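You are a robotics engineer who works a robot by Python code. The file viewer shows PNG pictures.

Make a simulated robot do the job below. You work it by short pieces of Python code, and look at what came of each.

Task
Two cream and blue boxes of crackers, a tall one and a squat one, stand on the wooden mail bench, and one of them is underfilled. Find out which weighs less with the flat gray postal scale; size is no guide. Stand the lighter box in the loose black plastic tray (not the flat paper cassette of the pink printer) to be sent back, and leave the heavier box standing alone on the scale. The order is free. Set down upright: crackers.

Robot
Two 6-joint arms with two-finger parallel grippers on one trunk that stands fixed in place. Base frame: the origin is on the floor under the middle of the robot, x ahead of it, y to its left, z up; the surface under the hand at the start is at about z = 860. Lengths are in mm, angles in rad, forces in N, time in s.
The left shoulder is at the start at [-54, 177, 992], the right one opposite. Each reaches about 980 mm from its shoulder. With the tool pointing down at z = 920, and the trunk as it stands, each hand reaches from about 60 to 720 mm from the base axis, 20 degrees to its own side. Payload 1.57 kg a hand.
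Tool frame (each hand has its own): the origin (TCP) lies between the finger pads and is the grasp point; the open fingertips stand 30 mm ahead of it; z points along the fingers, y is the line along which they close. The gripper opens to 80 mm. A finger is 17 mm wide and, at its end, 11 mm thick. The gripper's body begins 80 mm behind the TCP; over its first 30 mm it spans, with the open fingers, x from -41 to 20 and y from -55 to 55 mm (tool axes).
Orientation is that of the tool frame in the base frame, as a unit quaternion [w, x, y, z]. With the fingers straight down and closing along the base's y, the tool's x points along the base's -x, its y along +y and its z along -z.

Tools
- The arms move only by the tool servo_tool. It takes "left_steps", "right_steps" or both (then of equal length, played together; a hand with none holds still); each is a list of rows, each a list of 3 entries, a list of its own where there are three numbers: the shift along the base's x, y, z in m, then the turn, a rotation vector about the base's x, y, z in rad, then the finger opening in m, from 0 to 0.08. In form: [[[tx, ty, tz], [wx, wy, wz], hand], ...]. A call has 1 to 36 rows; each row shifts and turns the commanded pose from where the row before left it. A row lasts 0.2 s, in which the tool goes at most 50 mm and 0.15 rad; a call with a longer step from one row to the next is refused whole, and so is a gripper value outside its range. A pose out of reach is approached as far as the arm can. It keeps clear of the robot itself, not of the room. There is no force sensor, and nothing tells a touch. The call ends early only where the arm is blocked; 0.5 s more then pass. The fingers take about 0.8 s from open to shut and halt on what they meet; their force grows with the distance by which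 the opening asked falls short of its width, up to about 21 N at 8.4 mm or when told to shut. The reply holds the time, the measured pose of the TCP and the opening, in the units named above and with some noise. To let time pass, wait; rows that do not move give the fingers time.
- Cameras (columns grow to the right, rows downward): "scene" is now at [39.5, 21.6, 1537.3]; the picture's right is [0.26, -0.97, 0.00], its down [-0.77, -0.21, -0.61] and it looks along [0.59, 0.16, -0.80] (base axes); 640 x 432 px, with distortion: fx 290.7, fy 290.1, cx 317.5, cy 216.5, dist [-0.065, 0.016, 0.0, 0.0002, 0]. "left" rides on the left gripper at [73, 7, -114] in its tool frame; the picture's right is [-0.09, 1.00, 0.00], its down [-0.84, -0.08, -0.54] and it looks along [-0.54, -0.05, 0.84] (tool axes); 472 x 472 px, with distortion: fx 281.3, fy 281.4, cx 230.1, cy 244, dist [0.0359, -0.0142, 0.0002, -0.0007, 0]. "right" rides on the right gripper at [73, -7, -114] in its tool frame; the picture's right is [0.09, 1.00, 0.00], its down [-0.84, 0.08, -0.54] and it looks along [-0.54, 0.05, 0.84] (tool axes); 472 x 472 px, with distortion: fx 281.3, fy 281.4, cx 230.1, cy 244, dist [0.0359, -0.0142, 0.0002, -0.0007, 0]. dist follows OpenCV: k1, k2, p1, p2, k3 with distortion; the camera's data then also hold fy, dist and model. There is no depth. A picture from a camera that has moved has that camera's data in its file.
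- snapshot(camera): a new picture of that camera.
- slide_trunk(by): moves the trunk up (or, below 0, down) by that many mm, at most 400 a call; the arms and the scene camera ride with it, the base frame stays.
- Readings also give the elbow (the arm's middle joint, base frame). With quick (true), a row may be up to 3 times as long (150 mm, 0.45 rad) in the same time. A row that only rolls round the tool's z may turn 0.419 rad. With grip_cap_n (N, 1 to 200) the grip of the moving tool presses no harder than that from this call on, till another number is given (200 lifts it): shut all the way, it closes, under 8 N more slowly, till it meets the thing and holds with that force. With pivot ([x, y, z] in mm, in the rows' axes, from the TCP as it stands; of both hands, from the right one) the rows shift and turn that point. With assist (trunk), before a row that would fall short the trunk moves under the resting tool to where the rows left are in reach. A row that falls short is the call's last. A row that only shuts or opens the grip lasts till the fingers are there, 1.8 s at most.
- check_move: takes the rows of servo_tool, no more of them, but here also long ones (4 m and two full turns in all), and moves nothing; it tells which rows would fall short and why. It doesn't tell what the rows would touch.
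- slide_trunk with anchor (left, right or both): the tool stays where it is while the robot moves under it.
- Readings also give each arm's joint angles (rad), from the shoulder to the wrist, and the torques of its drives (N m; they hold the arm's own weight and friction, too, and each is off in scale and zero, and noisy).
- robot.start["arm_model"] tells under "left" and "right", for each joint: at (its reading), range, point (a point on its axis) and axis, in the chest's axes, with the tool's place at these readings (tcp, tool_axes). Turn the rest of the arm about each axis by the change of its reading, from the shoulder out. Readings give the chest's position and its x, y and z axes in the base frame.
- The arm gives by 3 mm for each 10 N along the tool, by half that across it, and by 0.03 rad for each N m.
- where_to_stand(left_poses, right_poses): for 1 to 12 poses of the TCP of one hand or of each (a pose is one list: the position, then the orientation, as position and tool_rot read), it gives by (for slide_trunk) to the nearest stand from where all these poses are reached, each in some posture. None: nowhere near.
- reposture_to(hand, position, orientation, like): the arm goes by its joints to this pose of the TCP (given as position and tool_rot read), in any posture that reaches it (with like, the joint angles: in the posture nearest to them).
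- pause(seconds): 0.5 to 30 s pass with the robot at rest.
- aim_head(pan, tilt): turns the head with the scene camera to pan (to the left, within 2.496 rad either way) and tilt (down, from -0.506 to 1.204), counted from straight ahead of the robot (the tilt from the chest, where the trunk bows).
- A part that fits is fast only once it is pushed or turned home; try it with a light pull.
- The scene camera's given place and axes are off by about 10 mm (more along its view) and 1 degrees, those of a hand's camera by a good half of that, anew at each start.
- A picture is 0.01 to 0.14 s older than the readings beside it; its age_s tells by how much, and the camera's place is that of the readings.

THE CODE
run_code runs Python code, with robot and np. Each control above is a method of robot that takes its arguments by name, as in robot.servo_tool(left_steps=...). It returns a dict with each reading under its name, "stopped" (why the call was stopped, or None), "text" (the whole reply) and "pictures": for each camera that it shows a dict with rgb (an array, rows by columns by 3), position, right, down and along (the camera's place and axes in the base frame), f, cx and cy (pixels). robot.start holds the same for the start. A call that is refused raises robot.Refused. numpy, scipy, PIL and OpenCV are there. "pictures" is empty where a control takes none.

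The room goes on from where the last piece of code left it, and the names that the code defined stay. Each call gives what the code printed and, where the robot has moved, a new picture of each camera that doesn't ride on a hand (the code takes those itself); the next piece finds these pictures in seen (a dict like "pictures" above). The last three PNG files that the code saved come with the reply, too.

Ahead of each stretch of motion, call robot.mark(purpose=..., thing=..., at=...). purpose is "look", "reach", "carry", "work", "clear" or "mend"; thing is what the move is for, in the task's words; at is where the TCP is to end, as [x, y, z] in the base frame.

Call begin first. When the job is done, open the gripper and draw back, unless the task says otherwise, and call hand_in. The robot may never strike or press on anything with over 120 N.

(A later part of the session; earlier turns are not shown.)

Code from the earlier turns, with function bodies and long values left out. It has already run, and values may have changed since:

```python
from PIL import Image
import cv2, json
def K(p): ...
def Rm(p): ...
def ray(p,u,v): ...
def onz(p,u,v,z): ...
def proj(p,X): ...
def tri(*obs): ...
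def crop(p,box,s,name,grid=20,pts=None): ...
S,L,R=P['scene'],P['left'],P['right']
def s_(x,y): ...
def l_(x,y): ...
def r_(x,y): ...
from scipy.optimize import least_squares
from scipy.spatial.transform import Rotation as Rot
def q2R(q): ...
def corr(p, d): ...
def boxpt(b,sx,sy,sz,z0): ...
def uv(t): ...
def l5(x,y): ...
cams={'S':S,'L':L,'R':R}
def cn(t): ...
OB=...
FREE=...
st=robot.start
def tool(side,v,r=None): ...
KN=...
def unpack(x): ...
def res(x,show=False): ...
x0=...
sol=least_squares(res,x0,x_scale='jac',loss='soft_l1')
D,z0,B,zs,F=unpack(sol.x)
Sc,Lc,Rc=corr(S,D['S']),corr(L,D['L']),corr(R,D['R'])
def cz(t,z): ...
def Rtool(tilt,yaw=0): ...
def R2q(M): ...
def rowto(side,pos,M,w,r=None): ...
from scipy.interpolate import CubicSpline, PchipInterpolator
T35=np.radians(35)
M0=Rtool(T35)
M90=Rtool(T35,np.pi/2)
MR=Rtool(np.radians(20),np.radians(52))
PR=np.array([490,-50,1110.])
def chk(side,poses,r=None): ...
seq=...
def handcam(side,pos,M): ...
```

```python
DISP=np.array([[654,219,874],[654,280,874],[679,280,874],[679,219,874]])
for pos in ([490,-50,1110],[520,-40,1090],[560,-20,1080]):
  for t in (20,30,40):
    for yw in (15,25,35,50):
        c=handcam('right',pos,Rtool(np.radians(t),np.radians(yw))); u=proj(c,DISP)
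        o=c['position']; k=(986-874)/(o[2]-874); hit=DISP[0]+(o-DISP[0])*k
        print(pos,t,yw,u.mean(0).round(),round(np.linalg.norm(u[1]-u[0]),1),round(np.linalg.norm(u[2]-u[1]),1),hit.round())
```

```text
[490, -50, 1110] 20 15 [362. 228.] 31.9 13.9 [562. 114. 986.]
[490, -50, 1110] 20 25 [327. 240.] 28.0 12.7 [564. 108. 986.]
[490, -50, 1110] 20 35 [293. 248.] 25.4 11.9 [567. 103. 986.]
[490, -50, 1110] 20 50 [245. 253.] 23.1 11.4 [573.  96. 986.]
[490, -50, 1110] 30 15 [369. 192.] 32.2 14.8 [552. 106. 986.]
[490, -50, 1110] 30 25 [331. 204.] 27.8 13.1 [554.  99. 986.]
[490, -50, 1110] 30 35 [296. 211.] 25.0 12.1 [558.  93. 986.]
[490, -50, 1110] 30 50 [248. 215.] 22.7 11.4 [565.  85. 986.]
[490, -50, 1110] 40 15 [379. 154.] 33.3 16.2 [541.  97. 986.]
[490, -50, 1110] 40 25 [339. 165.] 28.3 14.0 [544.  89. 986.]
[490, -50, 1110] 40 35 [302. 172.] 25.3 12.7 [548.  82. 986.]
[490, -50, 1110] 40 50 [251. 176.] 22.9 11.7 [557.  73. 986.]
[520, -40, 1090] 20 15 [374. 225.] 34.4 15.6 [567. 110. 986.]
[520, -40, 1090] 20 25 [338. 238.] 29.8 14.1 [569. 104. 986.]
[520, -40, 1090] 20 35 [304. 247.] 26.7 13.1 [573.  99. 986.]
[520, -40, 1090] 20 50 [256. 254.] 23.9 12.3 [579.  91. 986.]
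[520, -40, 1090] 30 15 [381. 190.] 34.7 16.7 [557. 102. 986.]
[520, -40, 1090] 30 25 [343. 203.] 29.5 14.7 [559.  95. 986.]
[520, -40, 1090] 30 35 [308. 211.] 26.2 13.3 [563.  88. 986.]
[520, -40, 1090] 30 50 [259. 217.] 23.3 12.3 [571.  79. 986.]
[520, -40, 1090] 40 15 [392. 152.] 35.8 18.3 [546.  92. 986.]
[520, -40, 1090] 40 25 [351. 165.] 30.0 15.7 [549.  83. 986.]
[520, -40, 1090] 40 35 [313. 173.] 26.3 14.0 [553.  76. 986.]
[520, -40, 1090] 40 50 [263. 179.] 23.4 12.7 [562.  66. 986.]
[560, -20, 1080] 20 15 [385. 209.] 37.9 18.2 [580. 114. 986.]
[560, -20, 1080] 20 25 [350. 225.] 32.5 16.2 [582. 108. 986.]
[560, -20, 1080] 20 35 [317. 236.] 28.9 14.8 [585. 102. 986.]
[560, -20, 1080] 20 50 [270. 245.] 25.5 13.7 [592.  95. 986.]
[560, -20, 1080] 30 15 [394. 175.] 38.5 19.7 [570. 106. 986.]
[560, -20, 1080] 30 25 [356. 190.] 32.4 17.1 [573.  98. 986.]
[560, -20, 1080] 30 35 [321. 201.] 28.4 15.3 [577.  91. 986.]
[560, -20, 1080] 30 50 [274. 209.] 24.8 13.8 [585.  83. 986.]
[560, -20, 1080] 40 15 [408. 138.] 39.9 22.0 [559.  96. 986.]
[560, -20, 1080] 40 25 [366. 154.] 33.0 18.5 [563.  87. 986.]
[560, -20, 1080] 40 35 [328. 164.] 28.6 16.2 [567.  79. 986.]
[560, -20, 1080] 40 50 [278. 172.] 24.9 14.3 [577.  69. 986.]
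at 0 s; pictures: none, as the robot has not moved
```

```python
CMD={s:[np.array(st[s+'_position'],float),q2R(st[s+'_tool_rot']),0.08] for s in('left','right')}
def plan(side,wps,vmax=42,wmax=0.125,n=None,end_slow=True):
    """wps: list of (pos,M); smooth path through them; returns poses per row"""
    ps=[CMD[side][0]]+[np.array(w[0],float) for w in wps]; Ms=[CMD[side][1]]+[w[1] for w in wps]
    rs=Rot.from_matrix(Ms)
    seg=[max(np.linalg.norm(ps[i+1]-ps[i])/vmax,(rs[i+1]*rs[i].inv()).magnitude()/wmax,1e-3) for i in range(len(wps))]
    t=np.r_[0,np.cumsum(seg)]
    f=PchipInterpolator(t,np.array(ps)); 
    g=PchipInterpolator(t,(rs*rs[0].inv()).as_rotvec())
    tt=np.linspace(0,t[-1],600); X=f(tt); Q=Rot.from_rotvec(g(tt))*rs[0]
    ds=np.maximum(np.linalg.norm(np.diff(X,axis=0),axis=1)/vmax,(Q[1:]*Q[:-1].inv()).magnitude()/wmax)+1e-9
    s=np.r_[0,np.cumsum(ds)]
    N=n or 2
    while True:
        w=np.ones(N); w[0]=.45
        if end_slow:
            w[-1]=.25
            if N>3: w[-2]=.6
        if n or w.sum()>=s[-1]: break
        N+=1
    tk=np.interp(np.cumsum(w)/w.sum()*s[-1],s,tt)
    return [(f(k),(Rot.from_rotvec(g(k))*rs[0]).as_matrix()) for k in tk]
def rows_of(side,poses,w):
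    p,M,_=CMD[side]; out=[]
    ws=w if hasattr(w,'__len__') else [w]*len(poses)
    for (p2,M2),wi in zip(poses,ws):
        out.append([((p2-p)/1000).tolist(),Rot.from_matrix(M2@M.T).as_rotvec().tolist(),float(wi)]); p,M=p2,M2
    return out
def go(**kw):
    global last
    a={s+'_steps':rows_of(s,*v) for s,v in kw.items()}
    c=robot.check_move(**a)['text']
    if 'every row' not in c: print('NOT MOVED',c); return None
    r=robot.servo_tool(**a); last=r
    for s,v in kw.items():
        CMD[s]=[v[0][-1][0],v[0][-1][1],a[s+'_steps'][-1][2]]
        e=np.array(r[s+'_position'])-CMD[s][0]
        print(s,len(v[0]),'rows',r[s+'_position'],'err',e.round(1),Rot.from_matrix(q2R(r[s+'_tool_rot'])@CMD[s][1].T).as_rotvec().round(3),'w',r[s+'_gripper_width'])
    print('stopped',r['stopped'],'clock',r['clock'],'chest',r.get('chest position'))
    return r
def snap(c):
    p=robot.snapshot(camera=c)['pictures'][c]
    return corr(p,D[c[0].upper()])
def edges(b,z):
    c=lambda *s: boxpt(b,*s,z)
    return [c(sx,sy,sz) for sx in(-1,1) for sy in(-1,1) for sz in(0,1)]
MR=Rtool(np.radians(25),np.radians(12)); PR=np.array([520,-45,1095.])
zt=M0[:,2]
G_tall=np.array([471.5,359.4,1020.])
pre=G_tall-72*zt
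pl=plan('left',[(pre,M0)],n=7); pr=plan('right',[(PR,MR)],n=7)
robot.mark(purpose='reach',thing='tall box of crackers',at=G_tall.tolist())
r=go(left=(pl,.08),right=(pr,.08))
l=snap('left'); rr=snap('right')
crop(l,(0,0,472,472),2,'a.png',grid=0,pts=proj(l,edges(B['tall'],z0)))
crop(rr,(0,0,472,472),2,'b.png',grid=0,pts=proj(rr,DISP))
```

```text
left 7 rows [429.3, 359.1, 1077.8] err [-0.9 -0.3 -1.2] [ 0.     0.003 -0.   ] w 80.0
right 7 rows [520.1, -45.3, 1094.7] err [ 0.1 -0.3 -0.3] [-0.001  0.    -0.   ] w 79.7
stopped None clock 1.9 chest [-83.8, 0.7, 997.2]
at 2 s; pictures: scene, a.png, b.png
```

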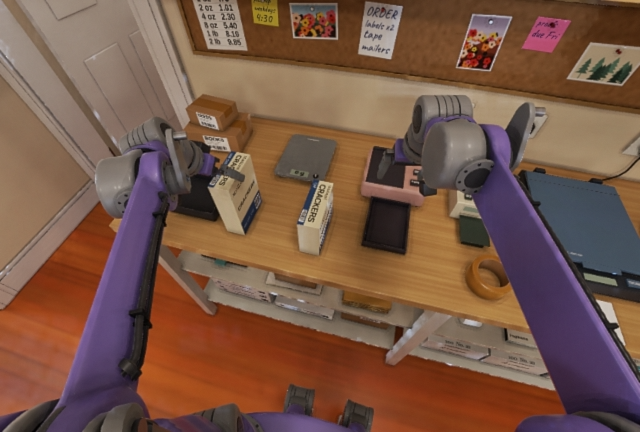

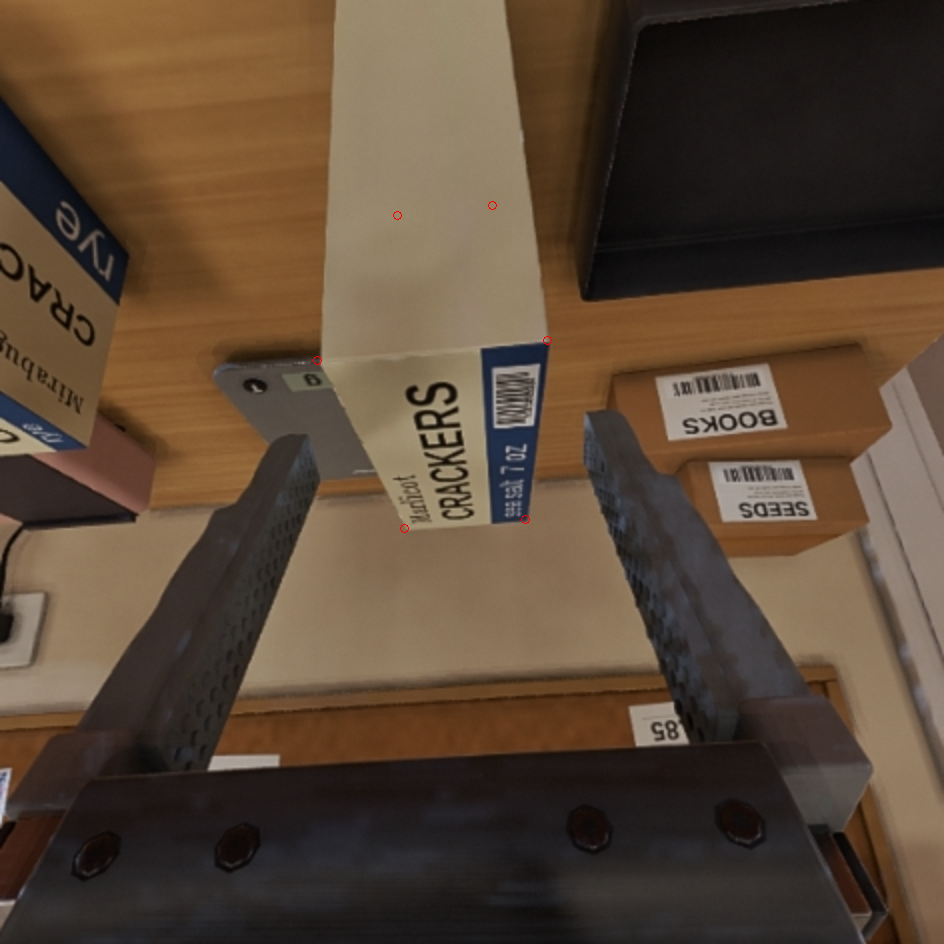

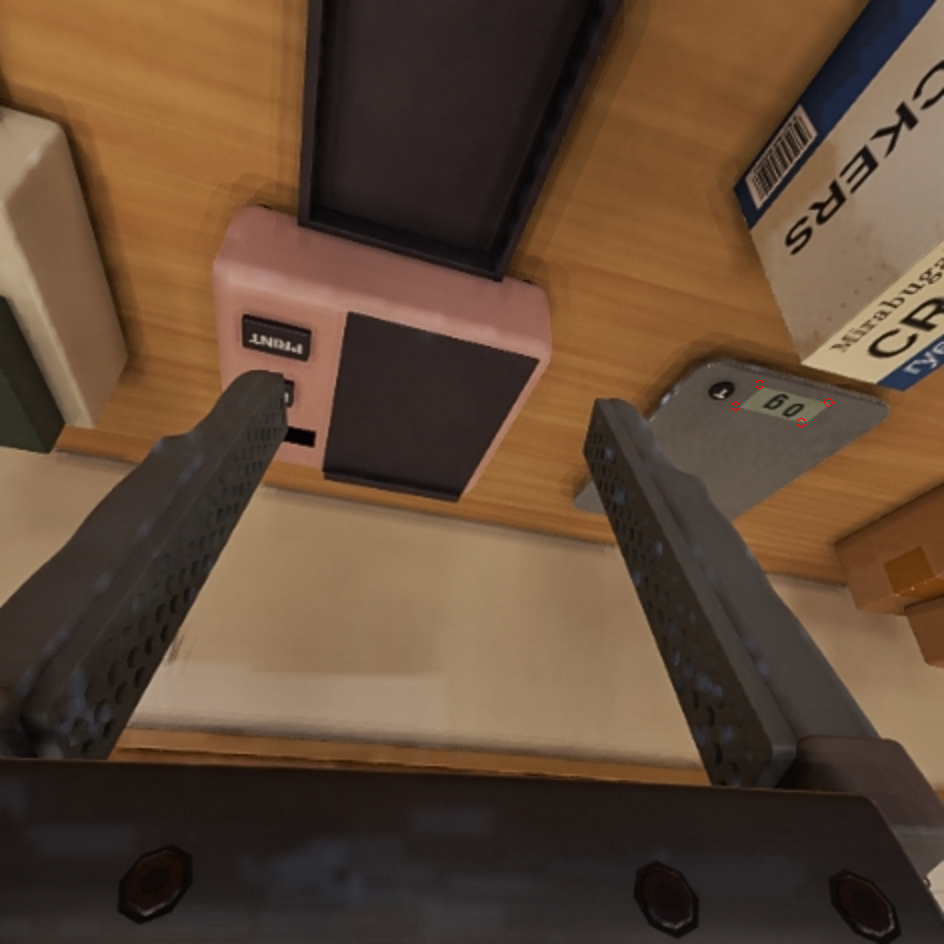

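```python
def hold(side,n=1): return [(CMD[side][0].copy(),CMD[side][1].copy())]*n
G_tall=np.array([471.5,359.8,1020.])
pl=plan('left',[(G_tall,M0)],vmax=36)
ws=[.08]*len(pl)+[.04]; pl=pl+[pl[-1]]
r=go(left=(pl,ws))
Gt_meas=np.array(r['left_position'])
l=snap('left'); crop(l,(0,0,472,472),2,'a.png',grid=0,pts=proj(l,edges(B['tall'],z0)))
print(r['left_joint torques'])
```

```text
left 5 rows [470.3, 359.0, 1022.4] err [-1.2 -0.8  2.4] [0.    0.003 0.   ] w 54.1
stopped None clock 3.7 chest [-83.8, 0.7, 997.2]
[1.32, -15.92, -1.11, -11.8, 0.46, -0.37, 0.05]
at 4 s; pictures: scene, a.png
```

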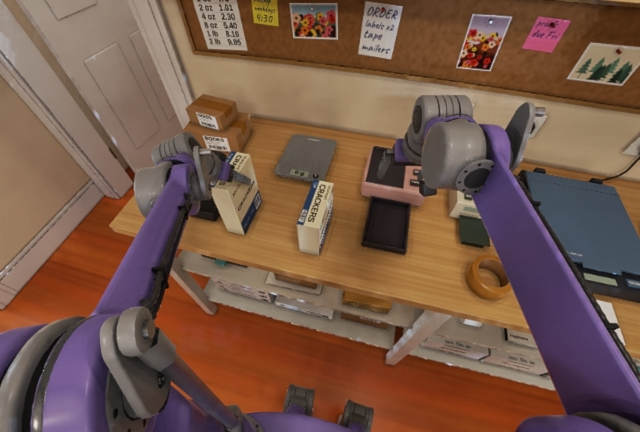

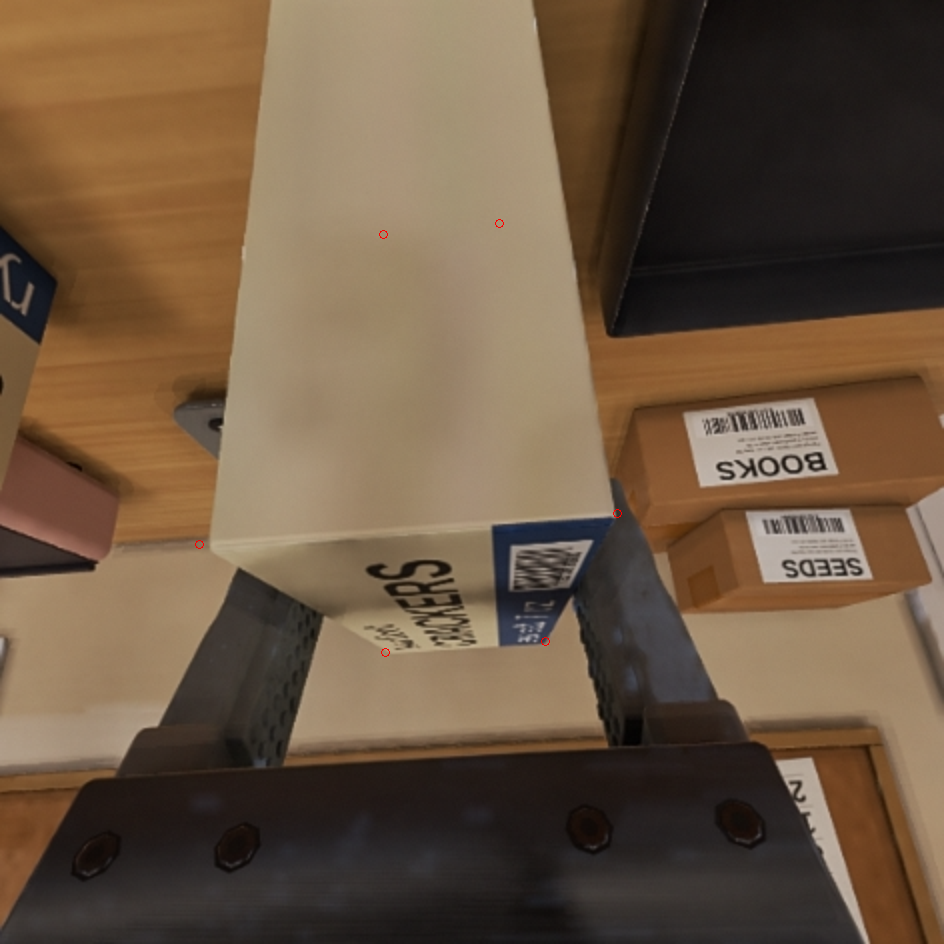

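```python
def disp(name,n=4):
    out=[]
    for c in('right','scene'):
        acc=[]
        for i in range(n):
            p=snap(c); acc.append(p['rgb'].astype(np.float32))
        im=np.mean(acc,0)
        ys=np.linspace(292,208,560); xs=np.linspace(686,646,266)
        Y,X=np.meshgrid(ys,xs); u=proj(p,np.c_[X.ravel(),Y.ravel(),np.full(X.size,zs)]).astype(np.float32)
        out.append(cv2.remap(im,u[:,0].reshape(X.shape),u[:,1].reshape(X.shape),cv2.INTER_CUBIC))
    Image.fromarray(np.clip(np.vstack(out)*1.3,0,255).astype(np.uint8)).save(name)
S_tall=np.array([756,249,1037.5])
robot.mark(purpose='carry',thing='tall box of crackers',at=S_tall.tolist())
pl=plan('left',[([480,357,1058],M0),([620,300,1074],M0),([746,252,1064],M0),(S_tall+[0,0,7],M0)],vmax=40)
pl.append((S_tall,M0))
r=go(left=(pl,.04))
l=snap('left'); rr=snap('right')
bt=B['tall'].copy(); bt[:2]=np.array(r['left_position'][:2])+B['tall'][:2]-Gt_meas[:2]
crop(l,(0,0,472,472),2,'a.png',grid=0,pts=proj(l,edges(bt,zs)))
crop(rr,(272,120,472,320),5,'b.png',grid=0,pts=proj(rr,edges(bt,zs)))
disp('c.png',1)
print(r['left_joint torques'])
```

```text
left 12 rows [754.2, 248.6, 1038.2] err [-1.8 -0.4  0.7] [0.    0.003 0.   ] w 39.9
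stopped None clock 6.6 chest [-83.8, 0.7, 997.2]
[0.89, -32.6, -1.16, -12.7, -0.02, -0.58, 0.06]
at 7 s; pictures: scene, a.png, b.png, c.png
```

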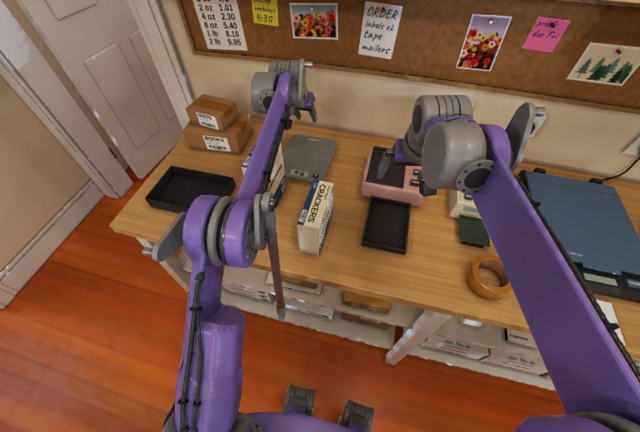

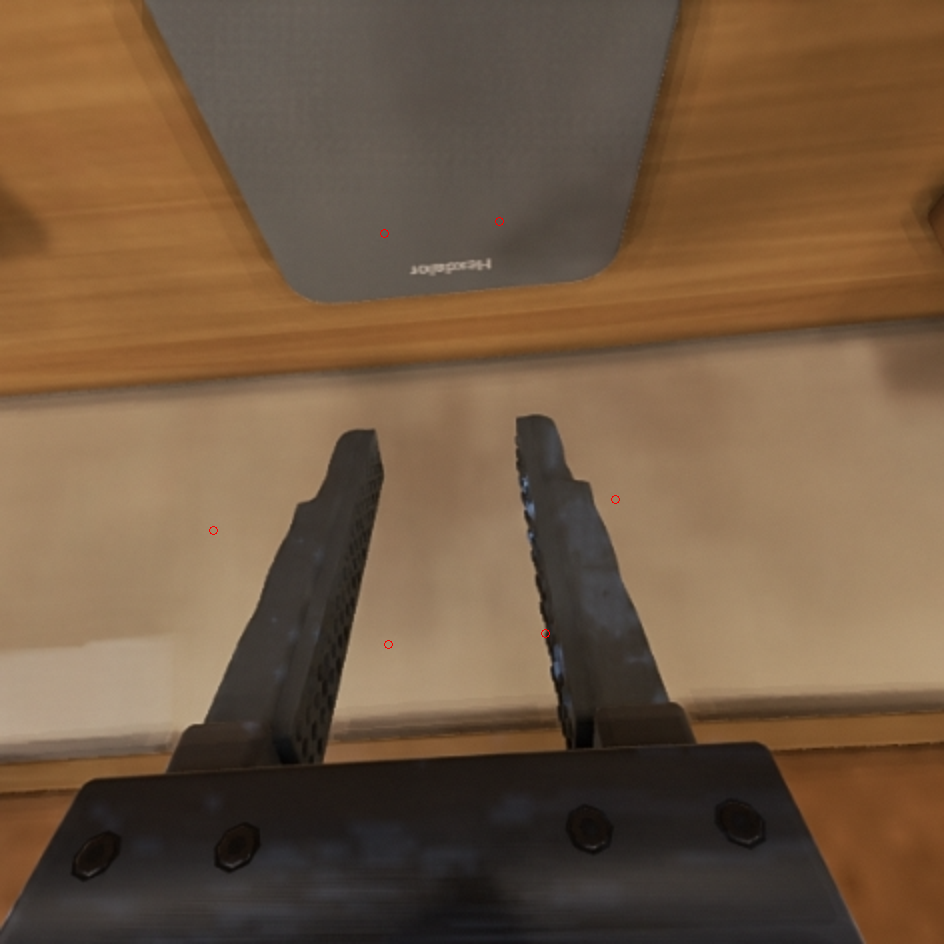

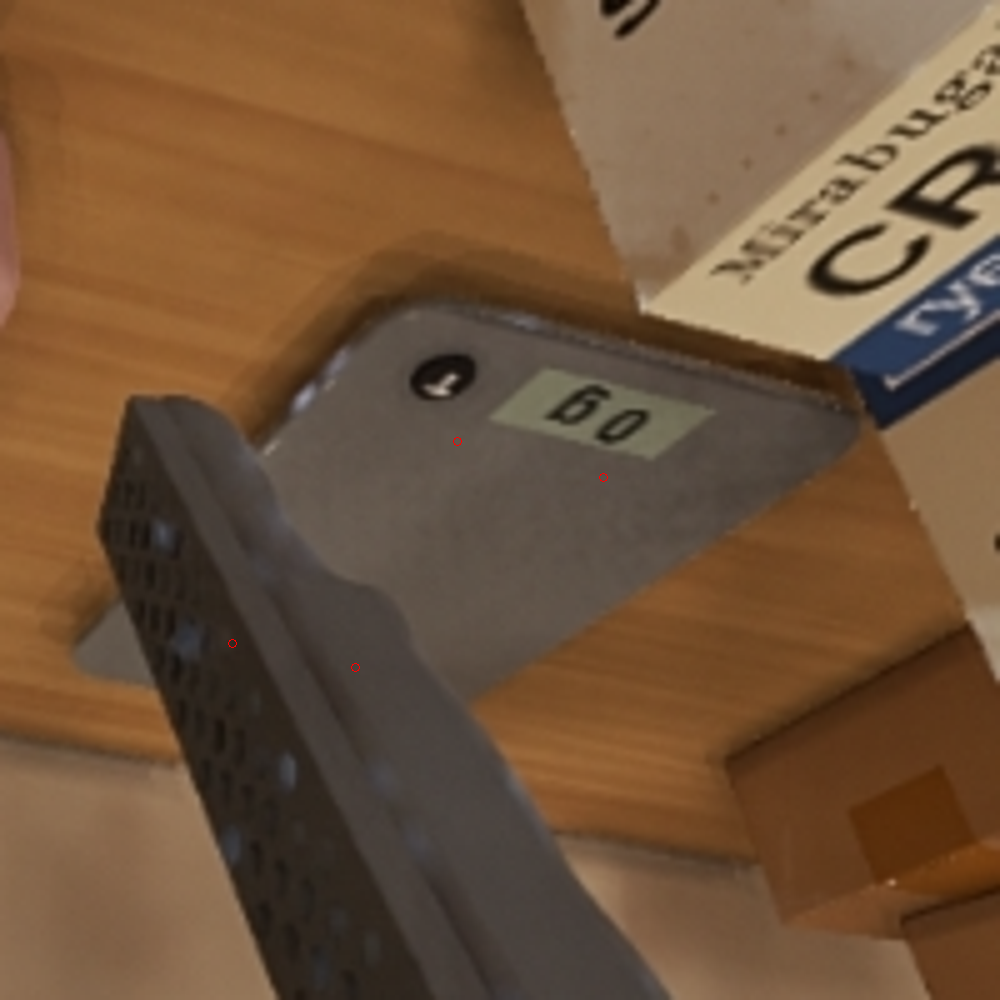

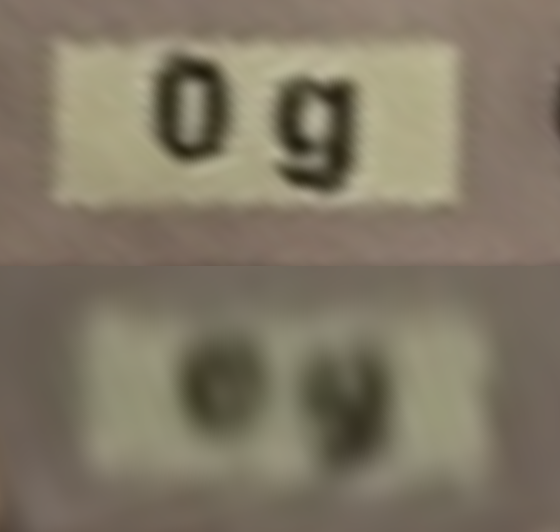

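```python
s=snap('scene'); rr=snap('right')
crop(s,(200,100,360,270),6,'a.png')
crop(rr,(330,0,472,340),4,'b.png')
print(last['text'])
```

```text
clock: 6.6
left_position: [754.2, 248.6, 1038.2]
left_tool_rot: [0.299, 0.0, 0.954, 0.0]
left_gripper_width: 39.9
left_joint angles: [0.113, 0.77, 0.0, 1.335, 0.105, 0.826, -0.154]
left_joint torques: [0.89, -32.6, -1.16, -12.7, -0.02, -0.58, 0.06]
left_elbow: [214.8, 201.8, 1202.8]
right_position: [519.7, -45.2, 1094.9]
right_tool_rot: [0.215, -0.101, 0.971, 0.022]
right_gripper_width: 79.7
right_joint angles: [-0.251, 0.099, 0.0, 1.489, -0.059, 1.0, 0.054]
right_joint torques: [-0.96, -13.56, 0.5, -10.25, -0.07, -0.46, 0.02]
right_elbow: [25.9, -165.8, 1325.9]
left joints allow a turn about the tool's z of: [2.793, -3.142]
trunk travel left (down, up): [-275.0, 53.0]
chest position: [-83.8, 0.7, 997.2]
chest axes: [[0.9899, 0.0, -0.1418], [0.0, 1.0, 0.0], [0.1418, 0.0, 0.9899]]
head pan, tilt: [0.262, 0.92]
at 7 s; pictures: a.png, b.png
```

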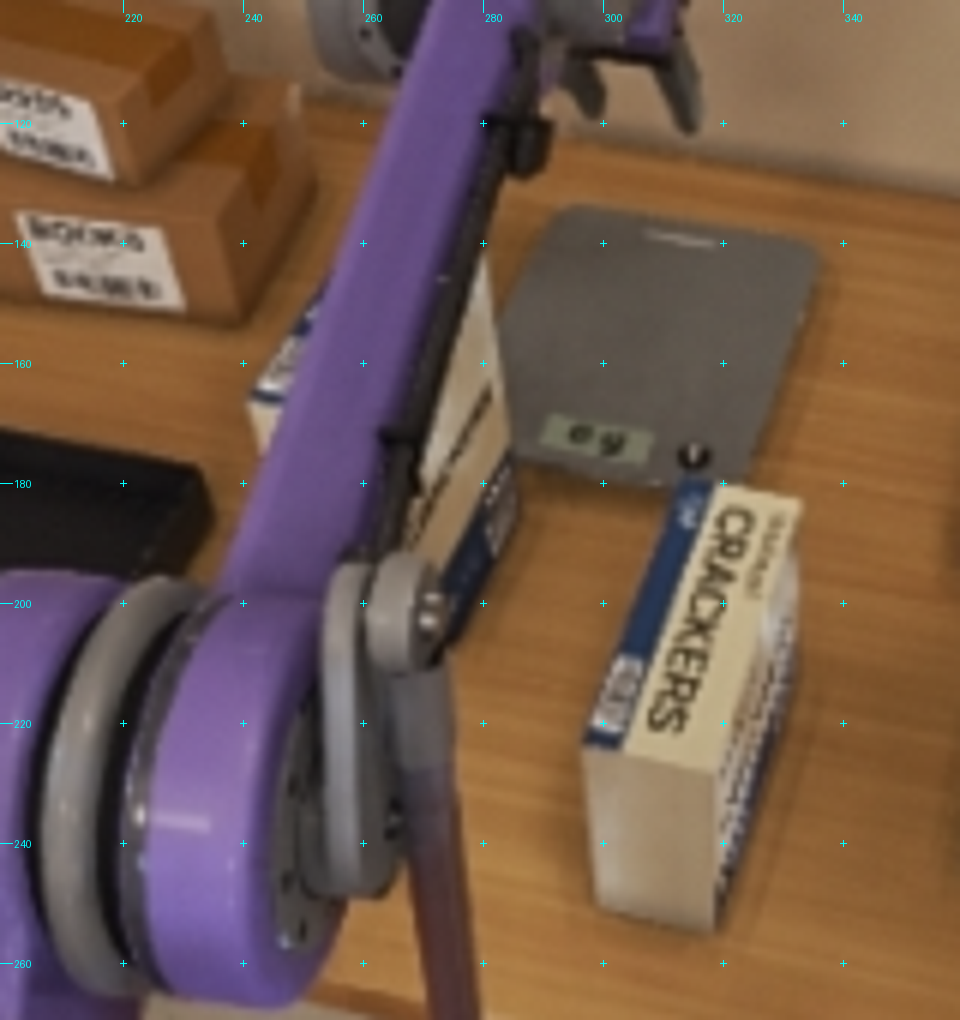

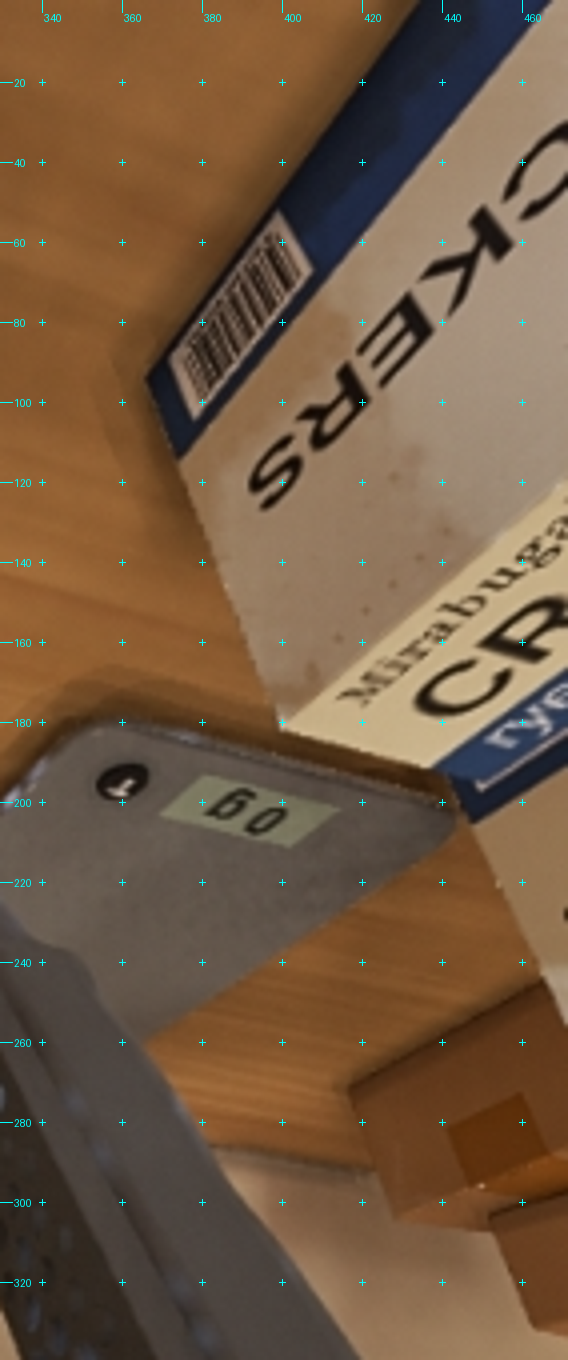

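```python
hb=least_squares(lambda h: proj(Rc,boxpt(B['tall'],1,-1,h[0],z0))[0]-uv(r_(750,636)),[.2]).x[0]; print('band',hb*189)
def fit(b0,obs,zb,show=True):
    def f(x):
        b=b0.copy(); b[:3]=x
        return np.concatenate([proj(c,boxpt(b,*sg,zb))[0]-np.array(u) for c,sg,u in obs])
    so=least_squares(f,b0[:3],x_scale=[1,1,.01]); b=b0.copy(); b[:3]=so.x
    if show: print(b,so.fun.round(1))
    return b
bt=B['tall'].copy(); bt[:2]=570,320
bt=fit(bt,[(s,(-1,1,1),(240.7,166.2)),(s,(1,-1,0),(286.3,184.5)),(rr,(1,-1,hb),(446.9,205.1))],z0)
crop(s,(200,100,360,270),6,'a.png',grid=0,pts=proj(s,edges(bt,z0)))
```

```text
band 55.04198018647982
[552.471 307.756  -0.022 127.946  54.435 189.256] [ 0.1 -0.2 -0.6  0.8 -0.2  0.1]
at 7 s; pictures: a.png
```

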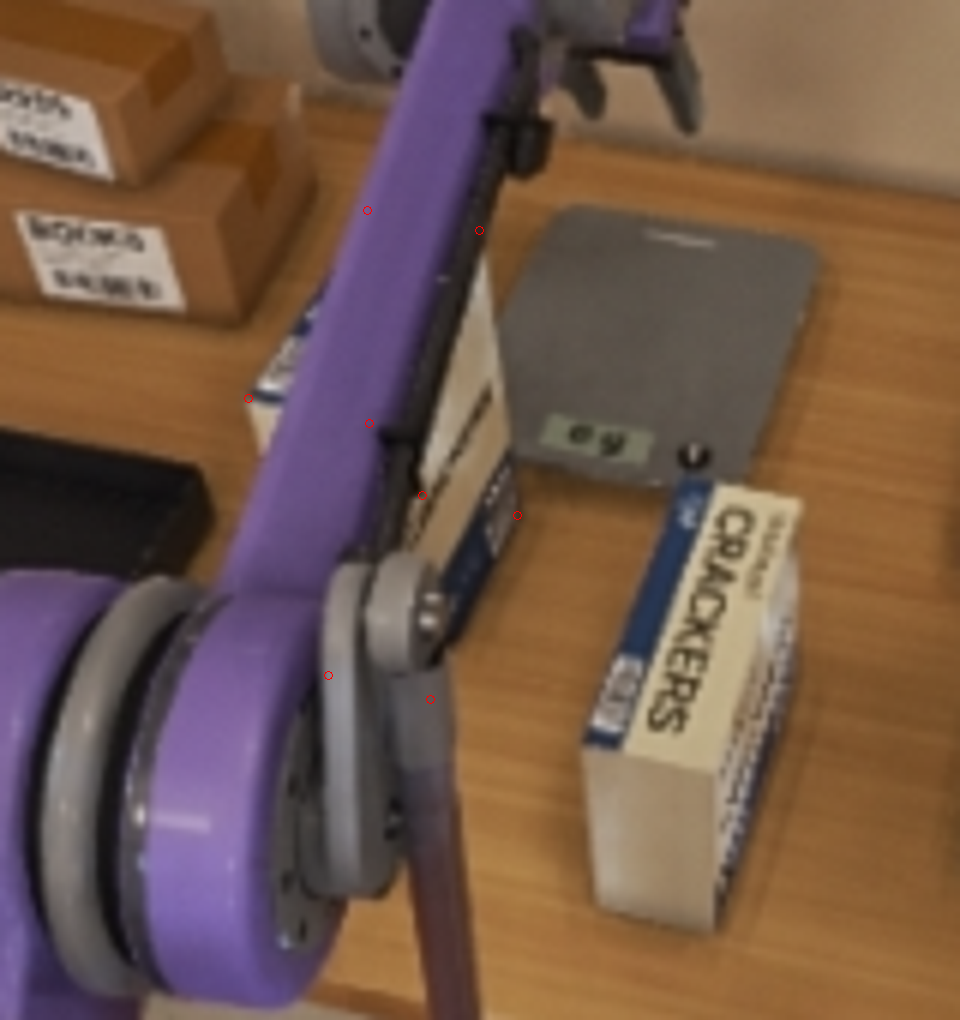

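```python
G2=np.array([bt[0],bt[1],1011.]); Mg=Rtool(T35,-0.015)
pre=G2-85*Mg[:,2]
robot.mark(purpose='mend',thing='tall box of crackers',at=G2.tolist())
pl=plan('left',[([700,256,1088],M0),([590,293,1102],Mg),(pre,Mg)],vmax=44)
r=go(left=(pl,.08))
l=snap('left'); s=snap('scene')
crop(l,(0,0,472,472),2,'a.png',grid=0,pts=proj(l,edges(bt,z0)))
crop(l,(130,130,320,300),6,'b.png',grid=10,pts=proj(l,edges(bt,z0)))
print(r['left_joint torques'])
```

```text
left 9 rows [502.5, 308.8, 1081.1] err [-1.2  0.3  0.5] [-0.002  0.002 -0.005] w 79.8
stopped None clock 8.8 chest [-83.8, 0.7, 997.2]
[1.6, -16.11, -1.17, -12.88, 0.38, -0.39, 0.01]
at 9 s; pictures: scene, a.png, b.png
```

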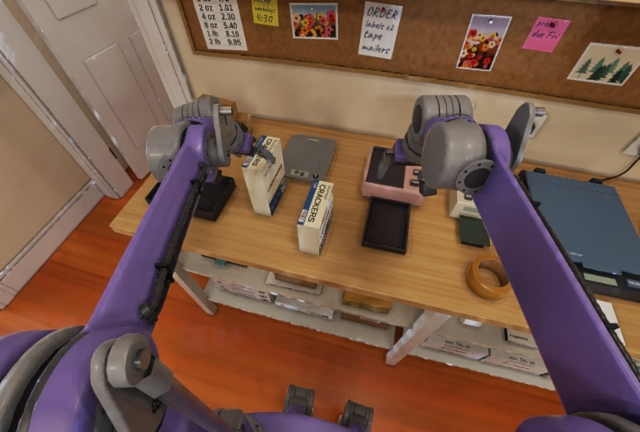

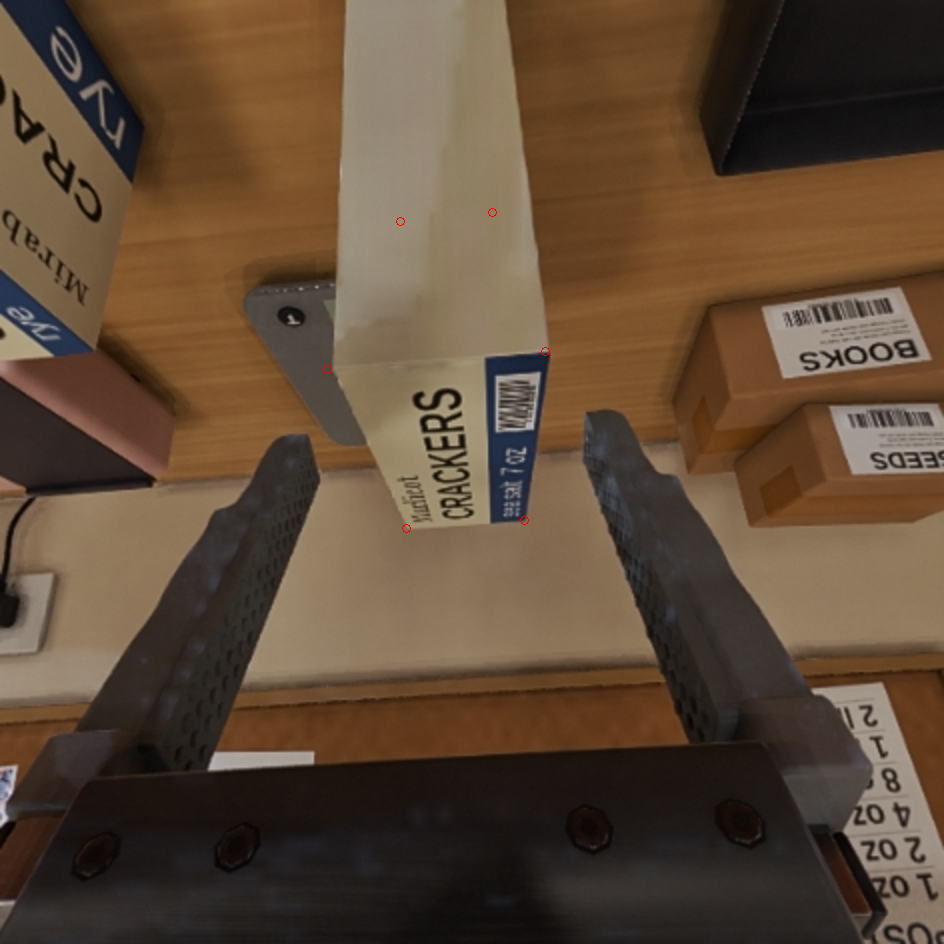

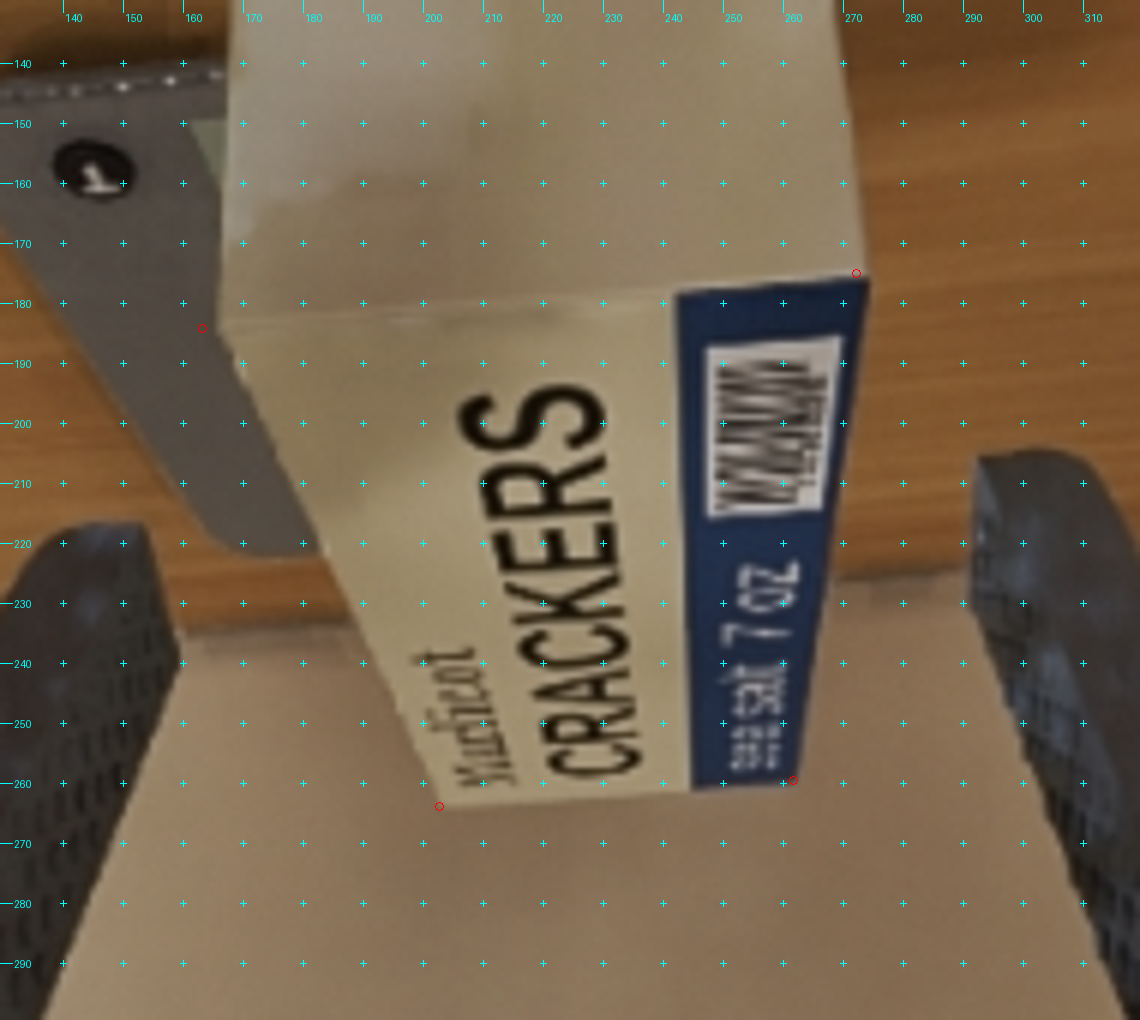

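```python
G2=np.array([bt[0]+1,bt[1]+.5,1011.])
pl=plan('left',[(G2,Mg)],vmax=36)
ws=[.08]*len(pl)+[0.]; pl=pl+[pl[-1]]
r=go(left=(pl,ws))
print(r['left_joint torques'])
r2=robot.snapshot(camera='left'); l_g=corr(r2['pictures']['left'],D['L'])
print(r2['text'])
Gt_meas=np.array(r['left_position'])
crop(l_g,(0,0,472,472),2,'a.png',grid=0,pts=proj(l_g,edges(bt,z0)))
s=snap('scene'); crop(s,(200,100,360,270),6,'b.png',grid=0,pts=proj(s,edges(bt,z0)))
```

```text
left 6 rows [551.6, 308.8, 1011.3] err [-1.9  0.5  0.3] [-0.002  0.002 -0.006] w 53.6
stopped None clock 11.2 chest [-83.8, 0.7, 997.2]
[1.52, -19.79, -1.2, -12.09, 0.24, -0.46, 0.03]
taken
at 11 s; pictures: scene, a.png, b.png
```

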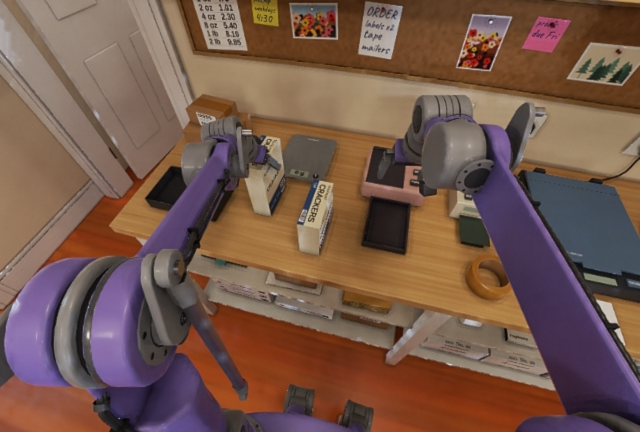

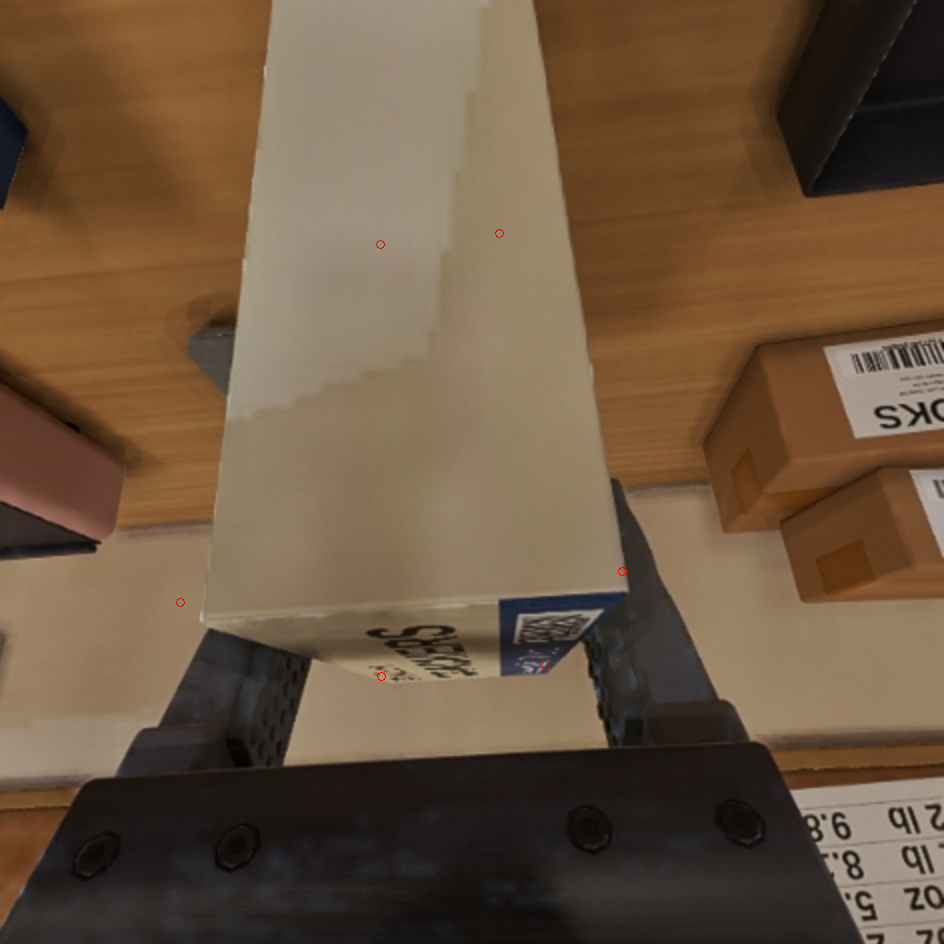

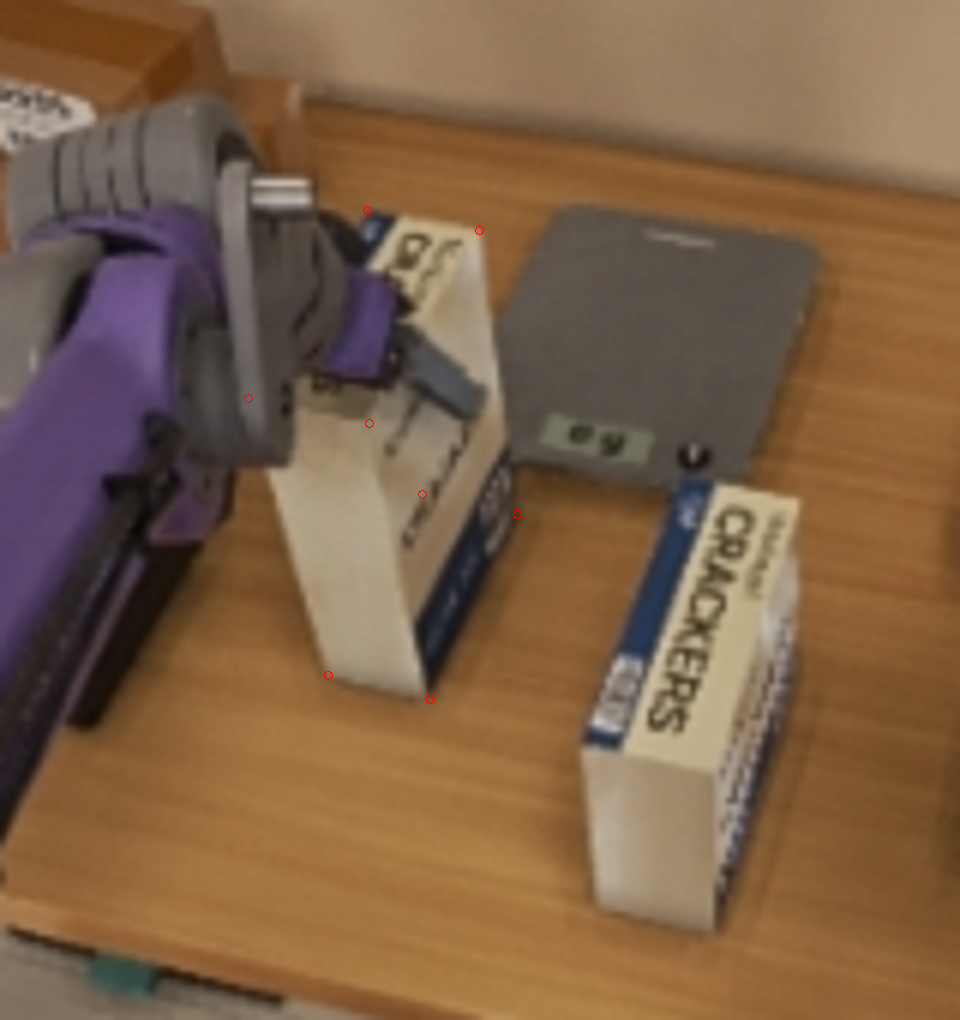

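```python
robot.mark(purpose='carry',thing='tall box of crackers',at=[756,249,1027])
pl=plan('left',[(G2+[0,0,35],Mg)],vmax=20)
r=go(left=(pl,0.))
print(r['left_joint torques'])
l=snap('left'); s=snap('scene')
dz=r['left_position'][2]-Gt_meas[2]
crop(l,(0,0,472,472),2,'a.png',grid=0,pts=proj(l,edges(bt,z0+dz)))
crop(s,(200,100,360,270),6,'b.png',grid=0,pts=proj(s,edges(bt,z0+dz)))
```

```text
left 4 rows [552.9, 308.1, 1045.9] err [-0.6 -0.2 -0.1] [-0.002  0.002 -0.005] w 53.6
stopped None clock 12.4 chest [-83.7, 0.7, 997.2]
[1.28, -19.94, -1.35, -13.47, 0.45, -0.94, 0.02]
at 12 s; pictures: scene, a.png, b.png
```

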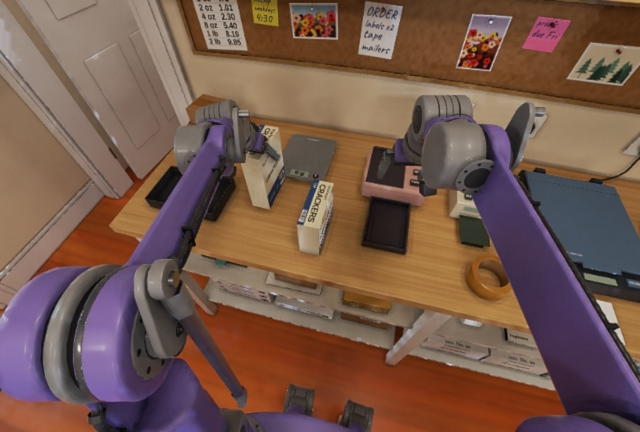

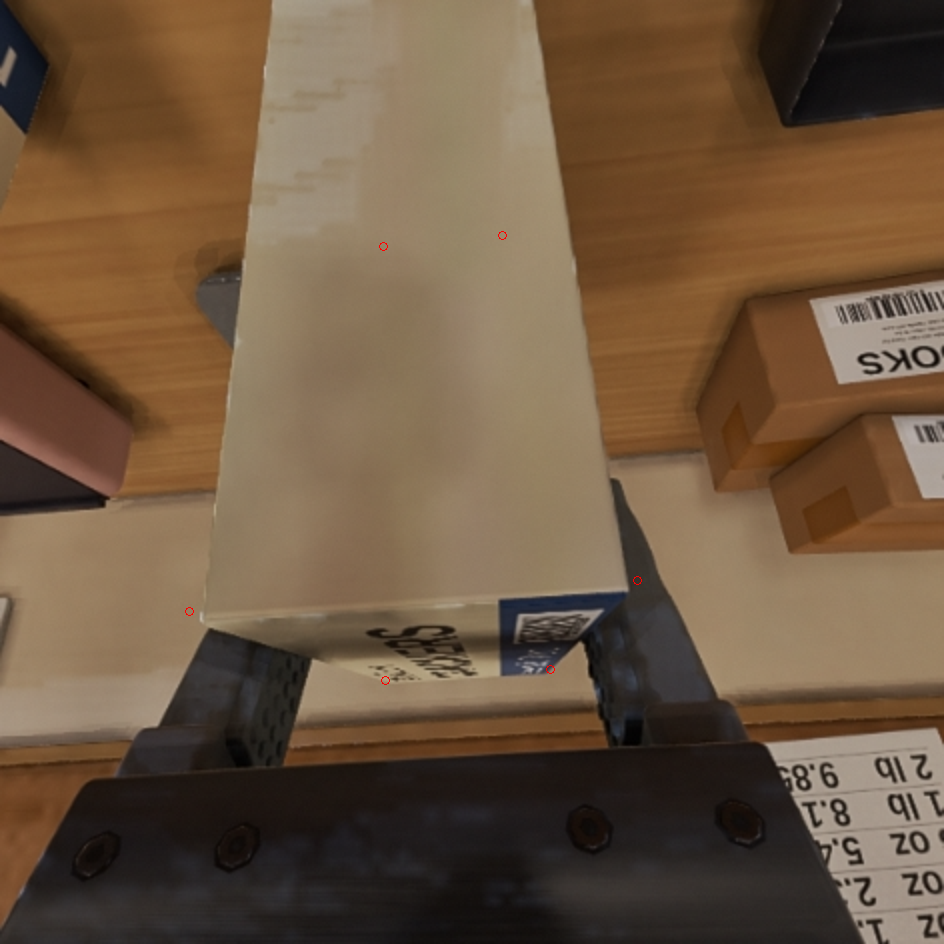

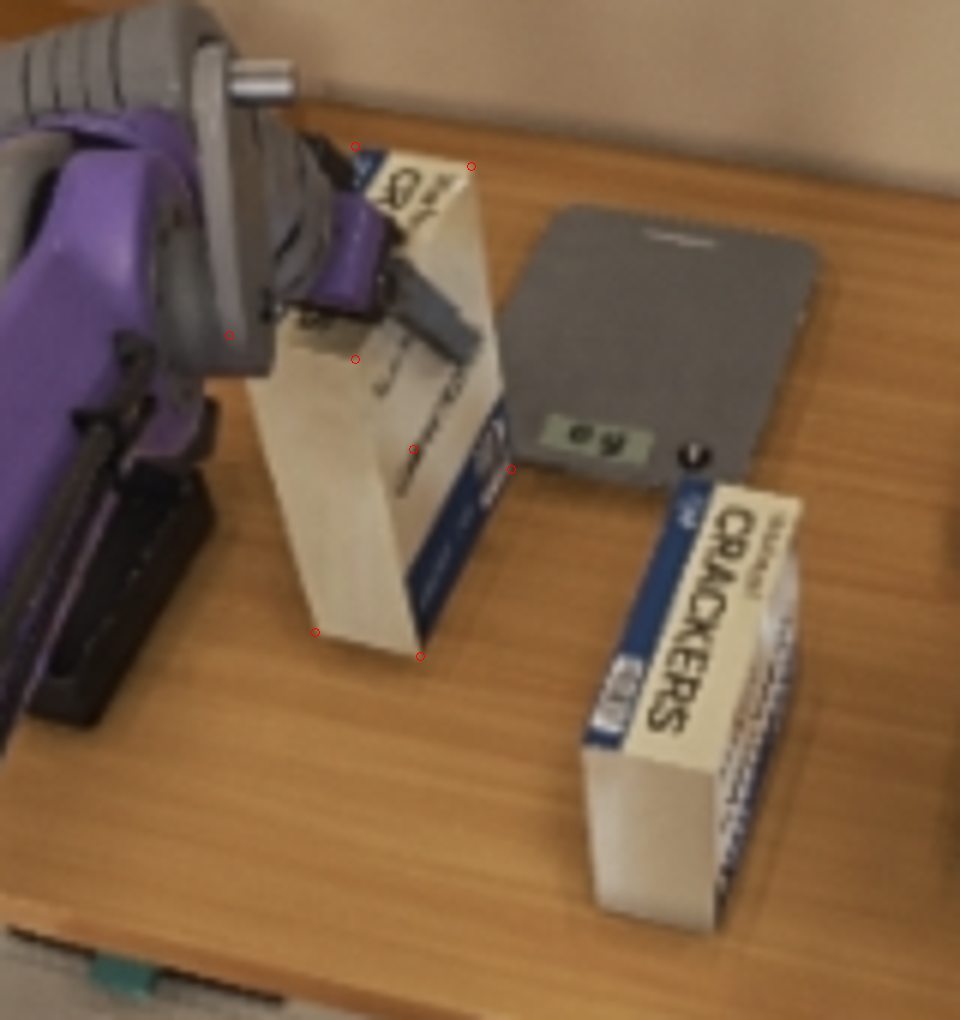

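```python
S_tall=np.array([757,249,1026.])
pl=plan('left',[([640,282,1056],M0),([745,252,1050],M0),(S_tall+[0,0,7],M0)],vmax=30)
pl.append((S_tall,M0))
r=go(left=(pl,0.))
l=snap('left'); rr=snap('right')
bs=bt.copy(); bs[:2]=np.array(r['left_position'][:2])+bt[:2]-Gt_meas[:2]; bs[2]=0
crop(l,(0,0,472,472),2,'a.png',grid=0,pts=proj(l,edges(bs,zs)))
crop(rr,(272,120,472,320),5,'b.png',grid=0,pts=proj(rr,edges(bs,zs)))
disp('c.png',1)
print(r['left_joint torques'])
```

```text
left 11 rows [755.3, 248.7, 1028.6] err [-1.7 -0.3  2.6] [-0.002 -0.    -0.001] w 53.6
stopped None clock 14.9 chest [-84.1, 0.5, 997.3]
[0.96, -31.08, -1.21, -9.98, -0.05, 1.88, 0.1]
at 15 s; pictures: scene, a.png, b.png, c.png
```

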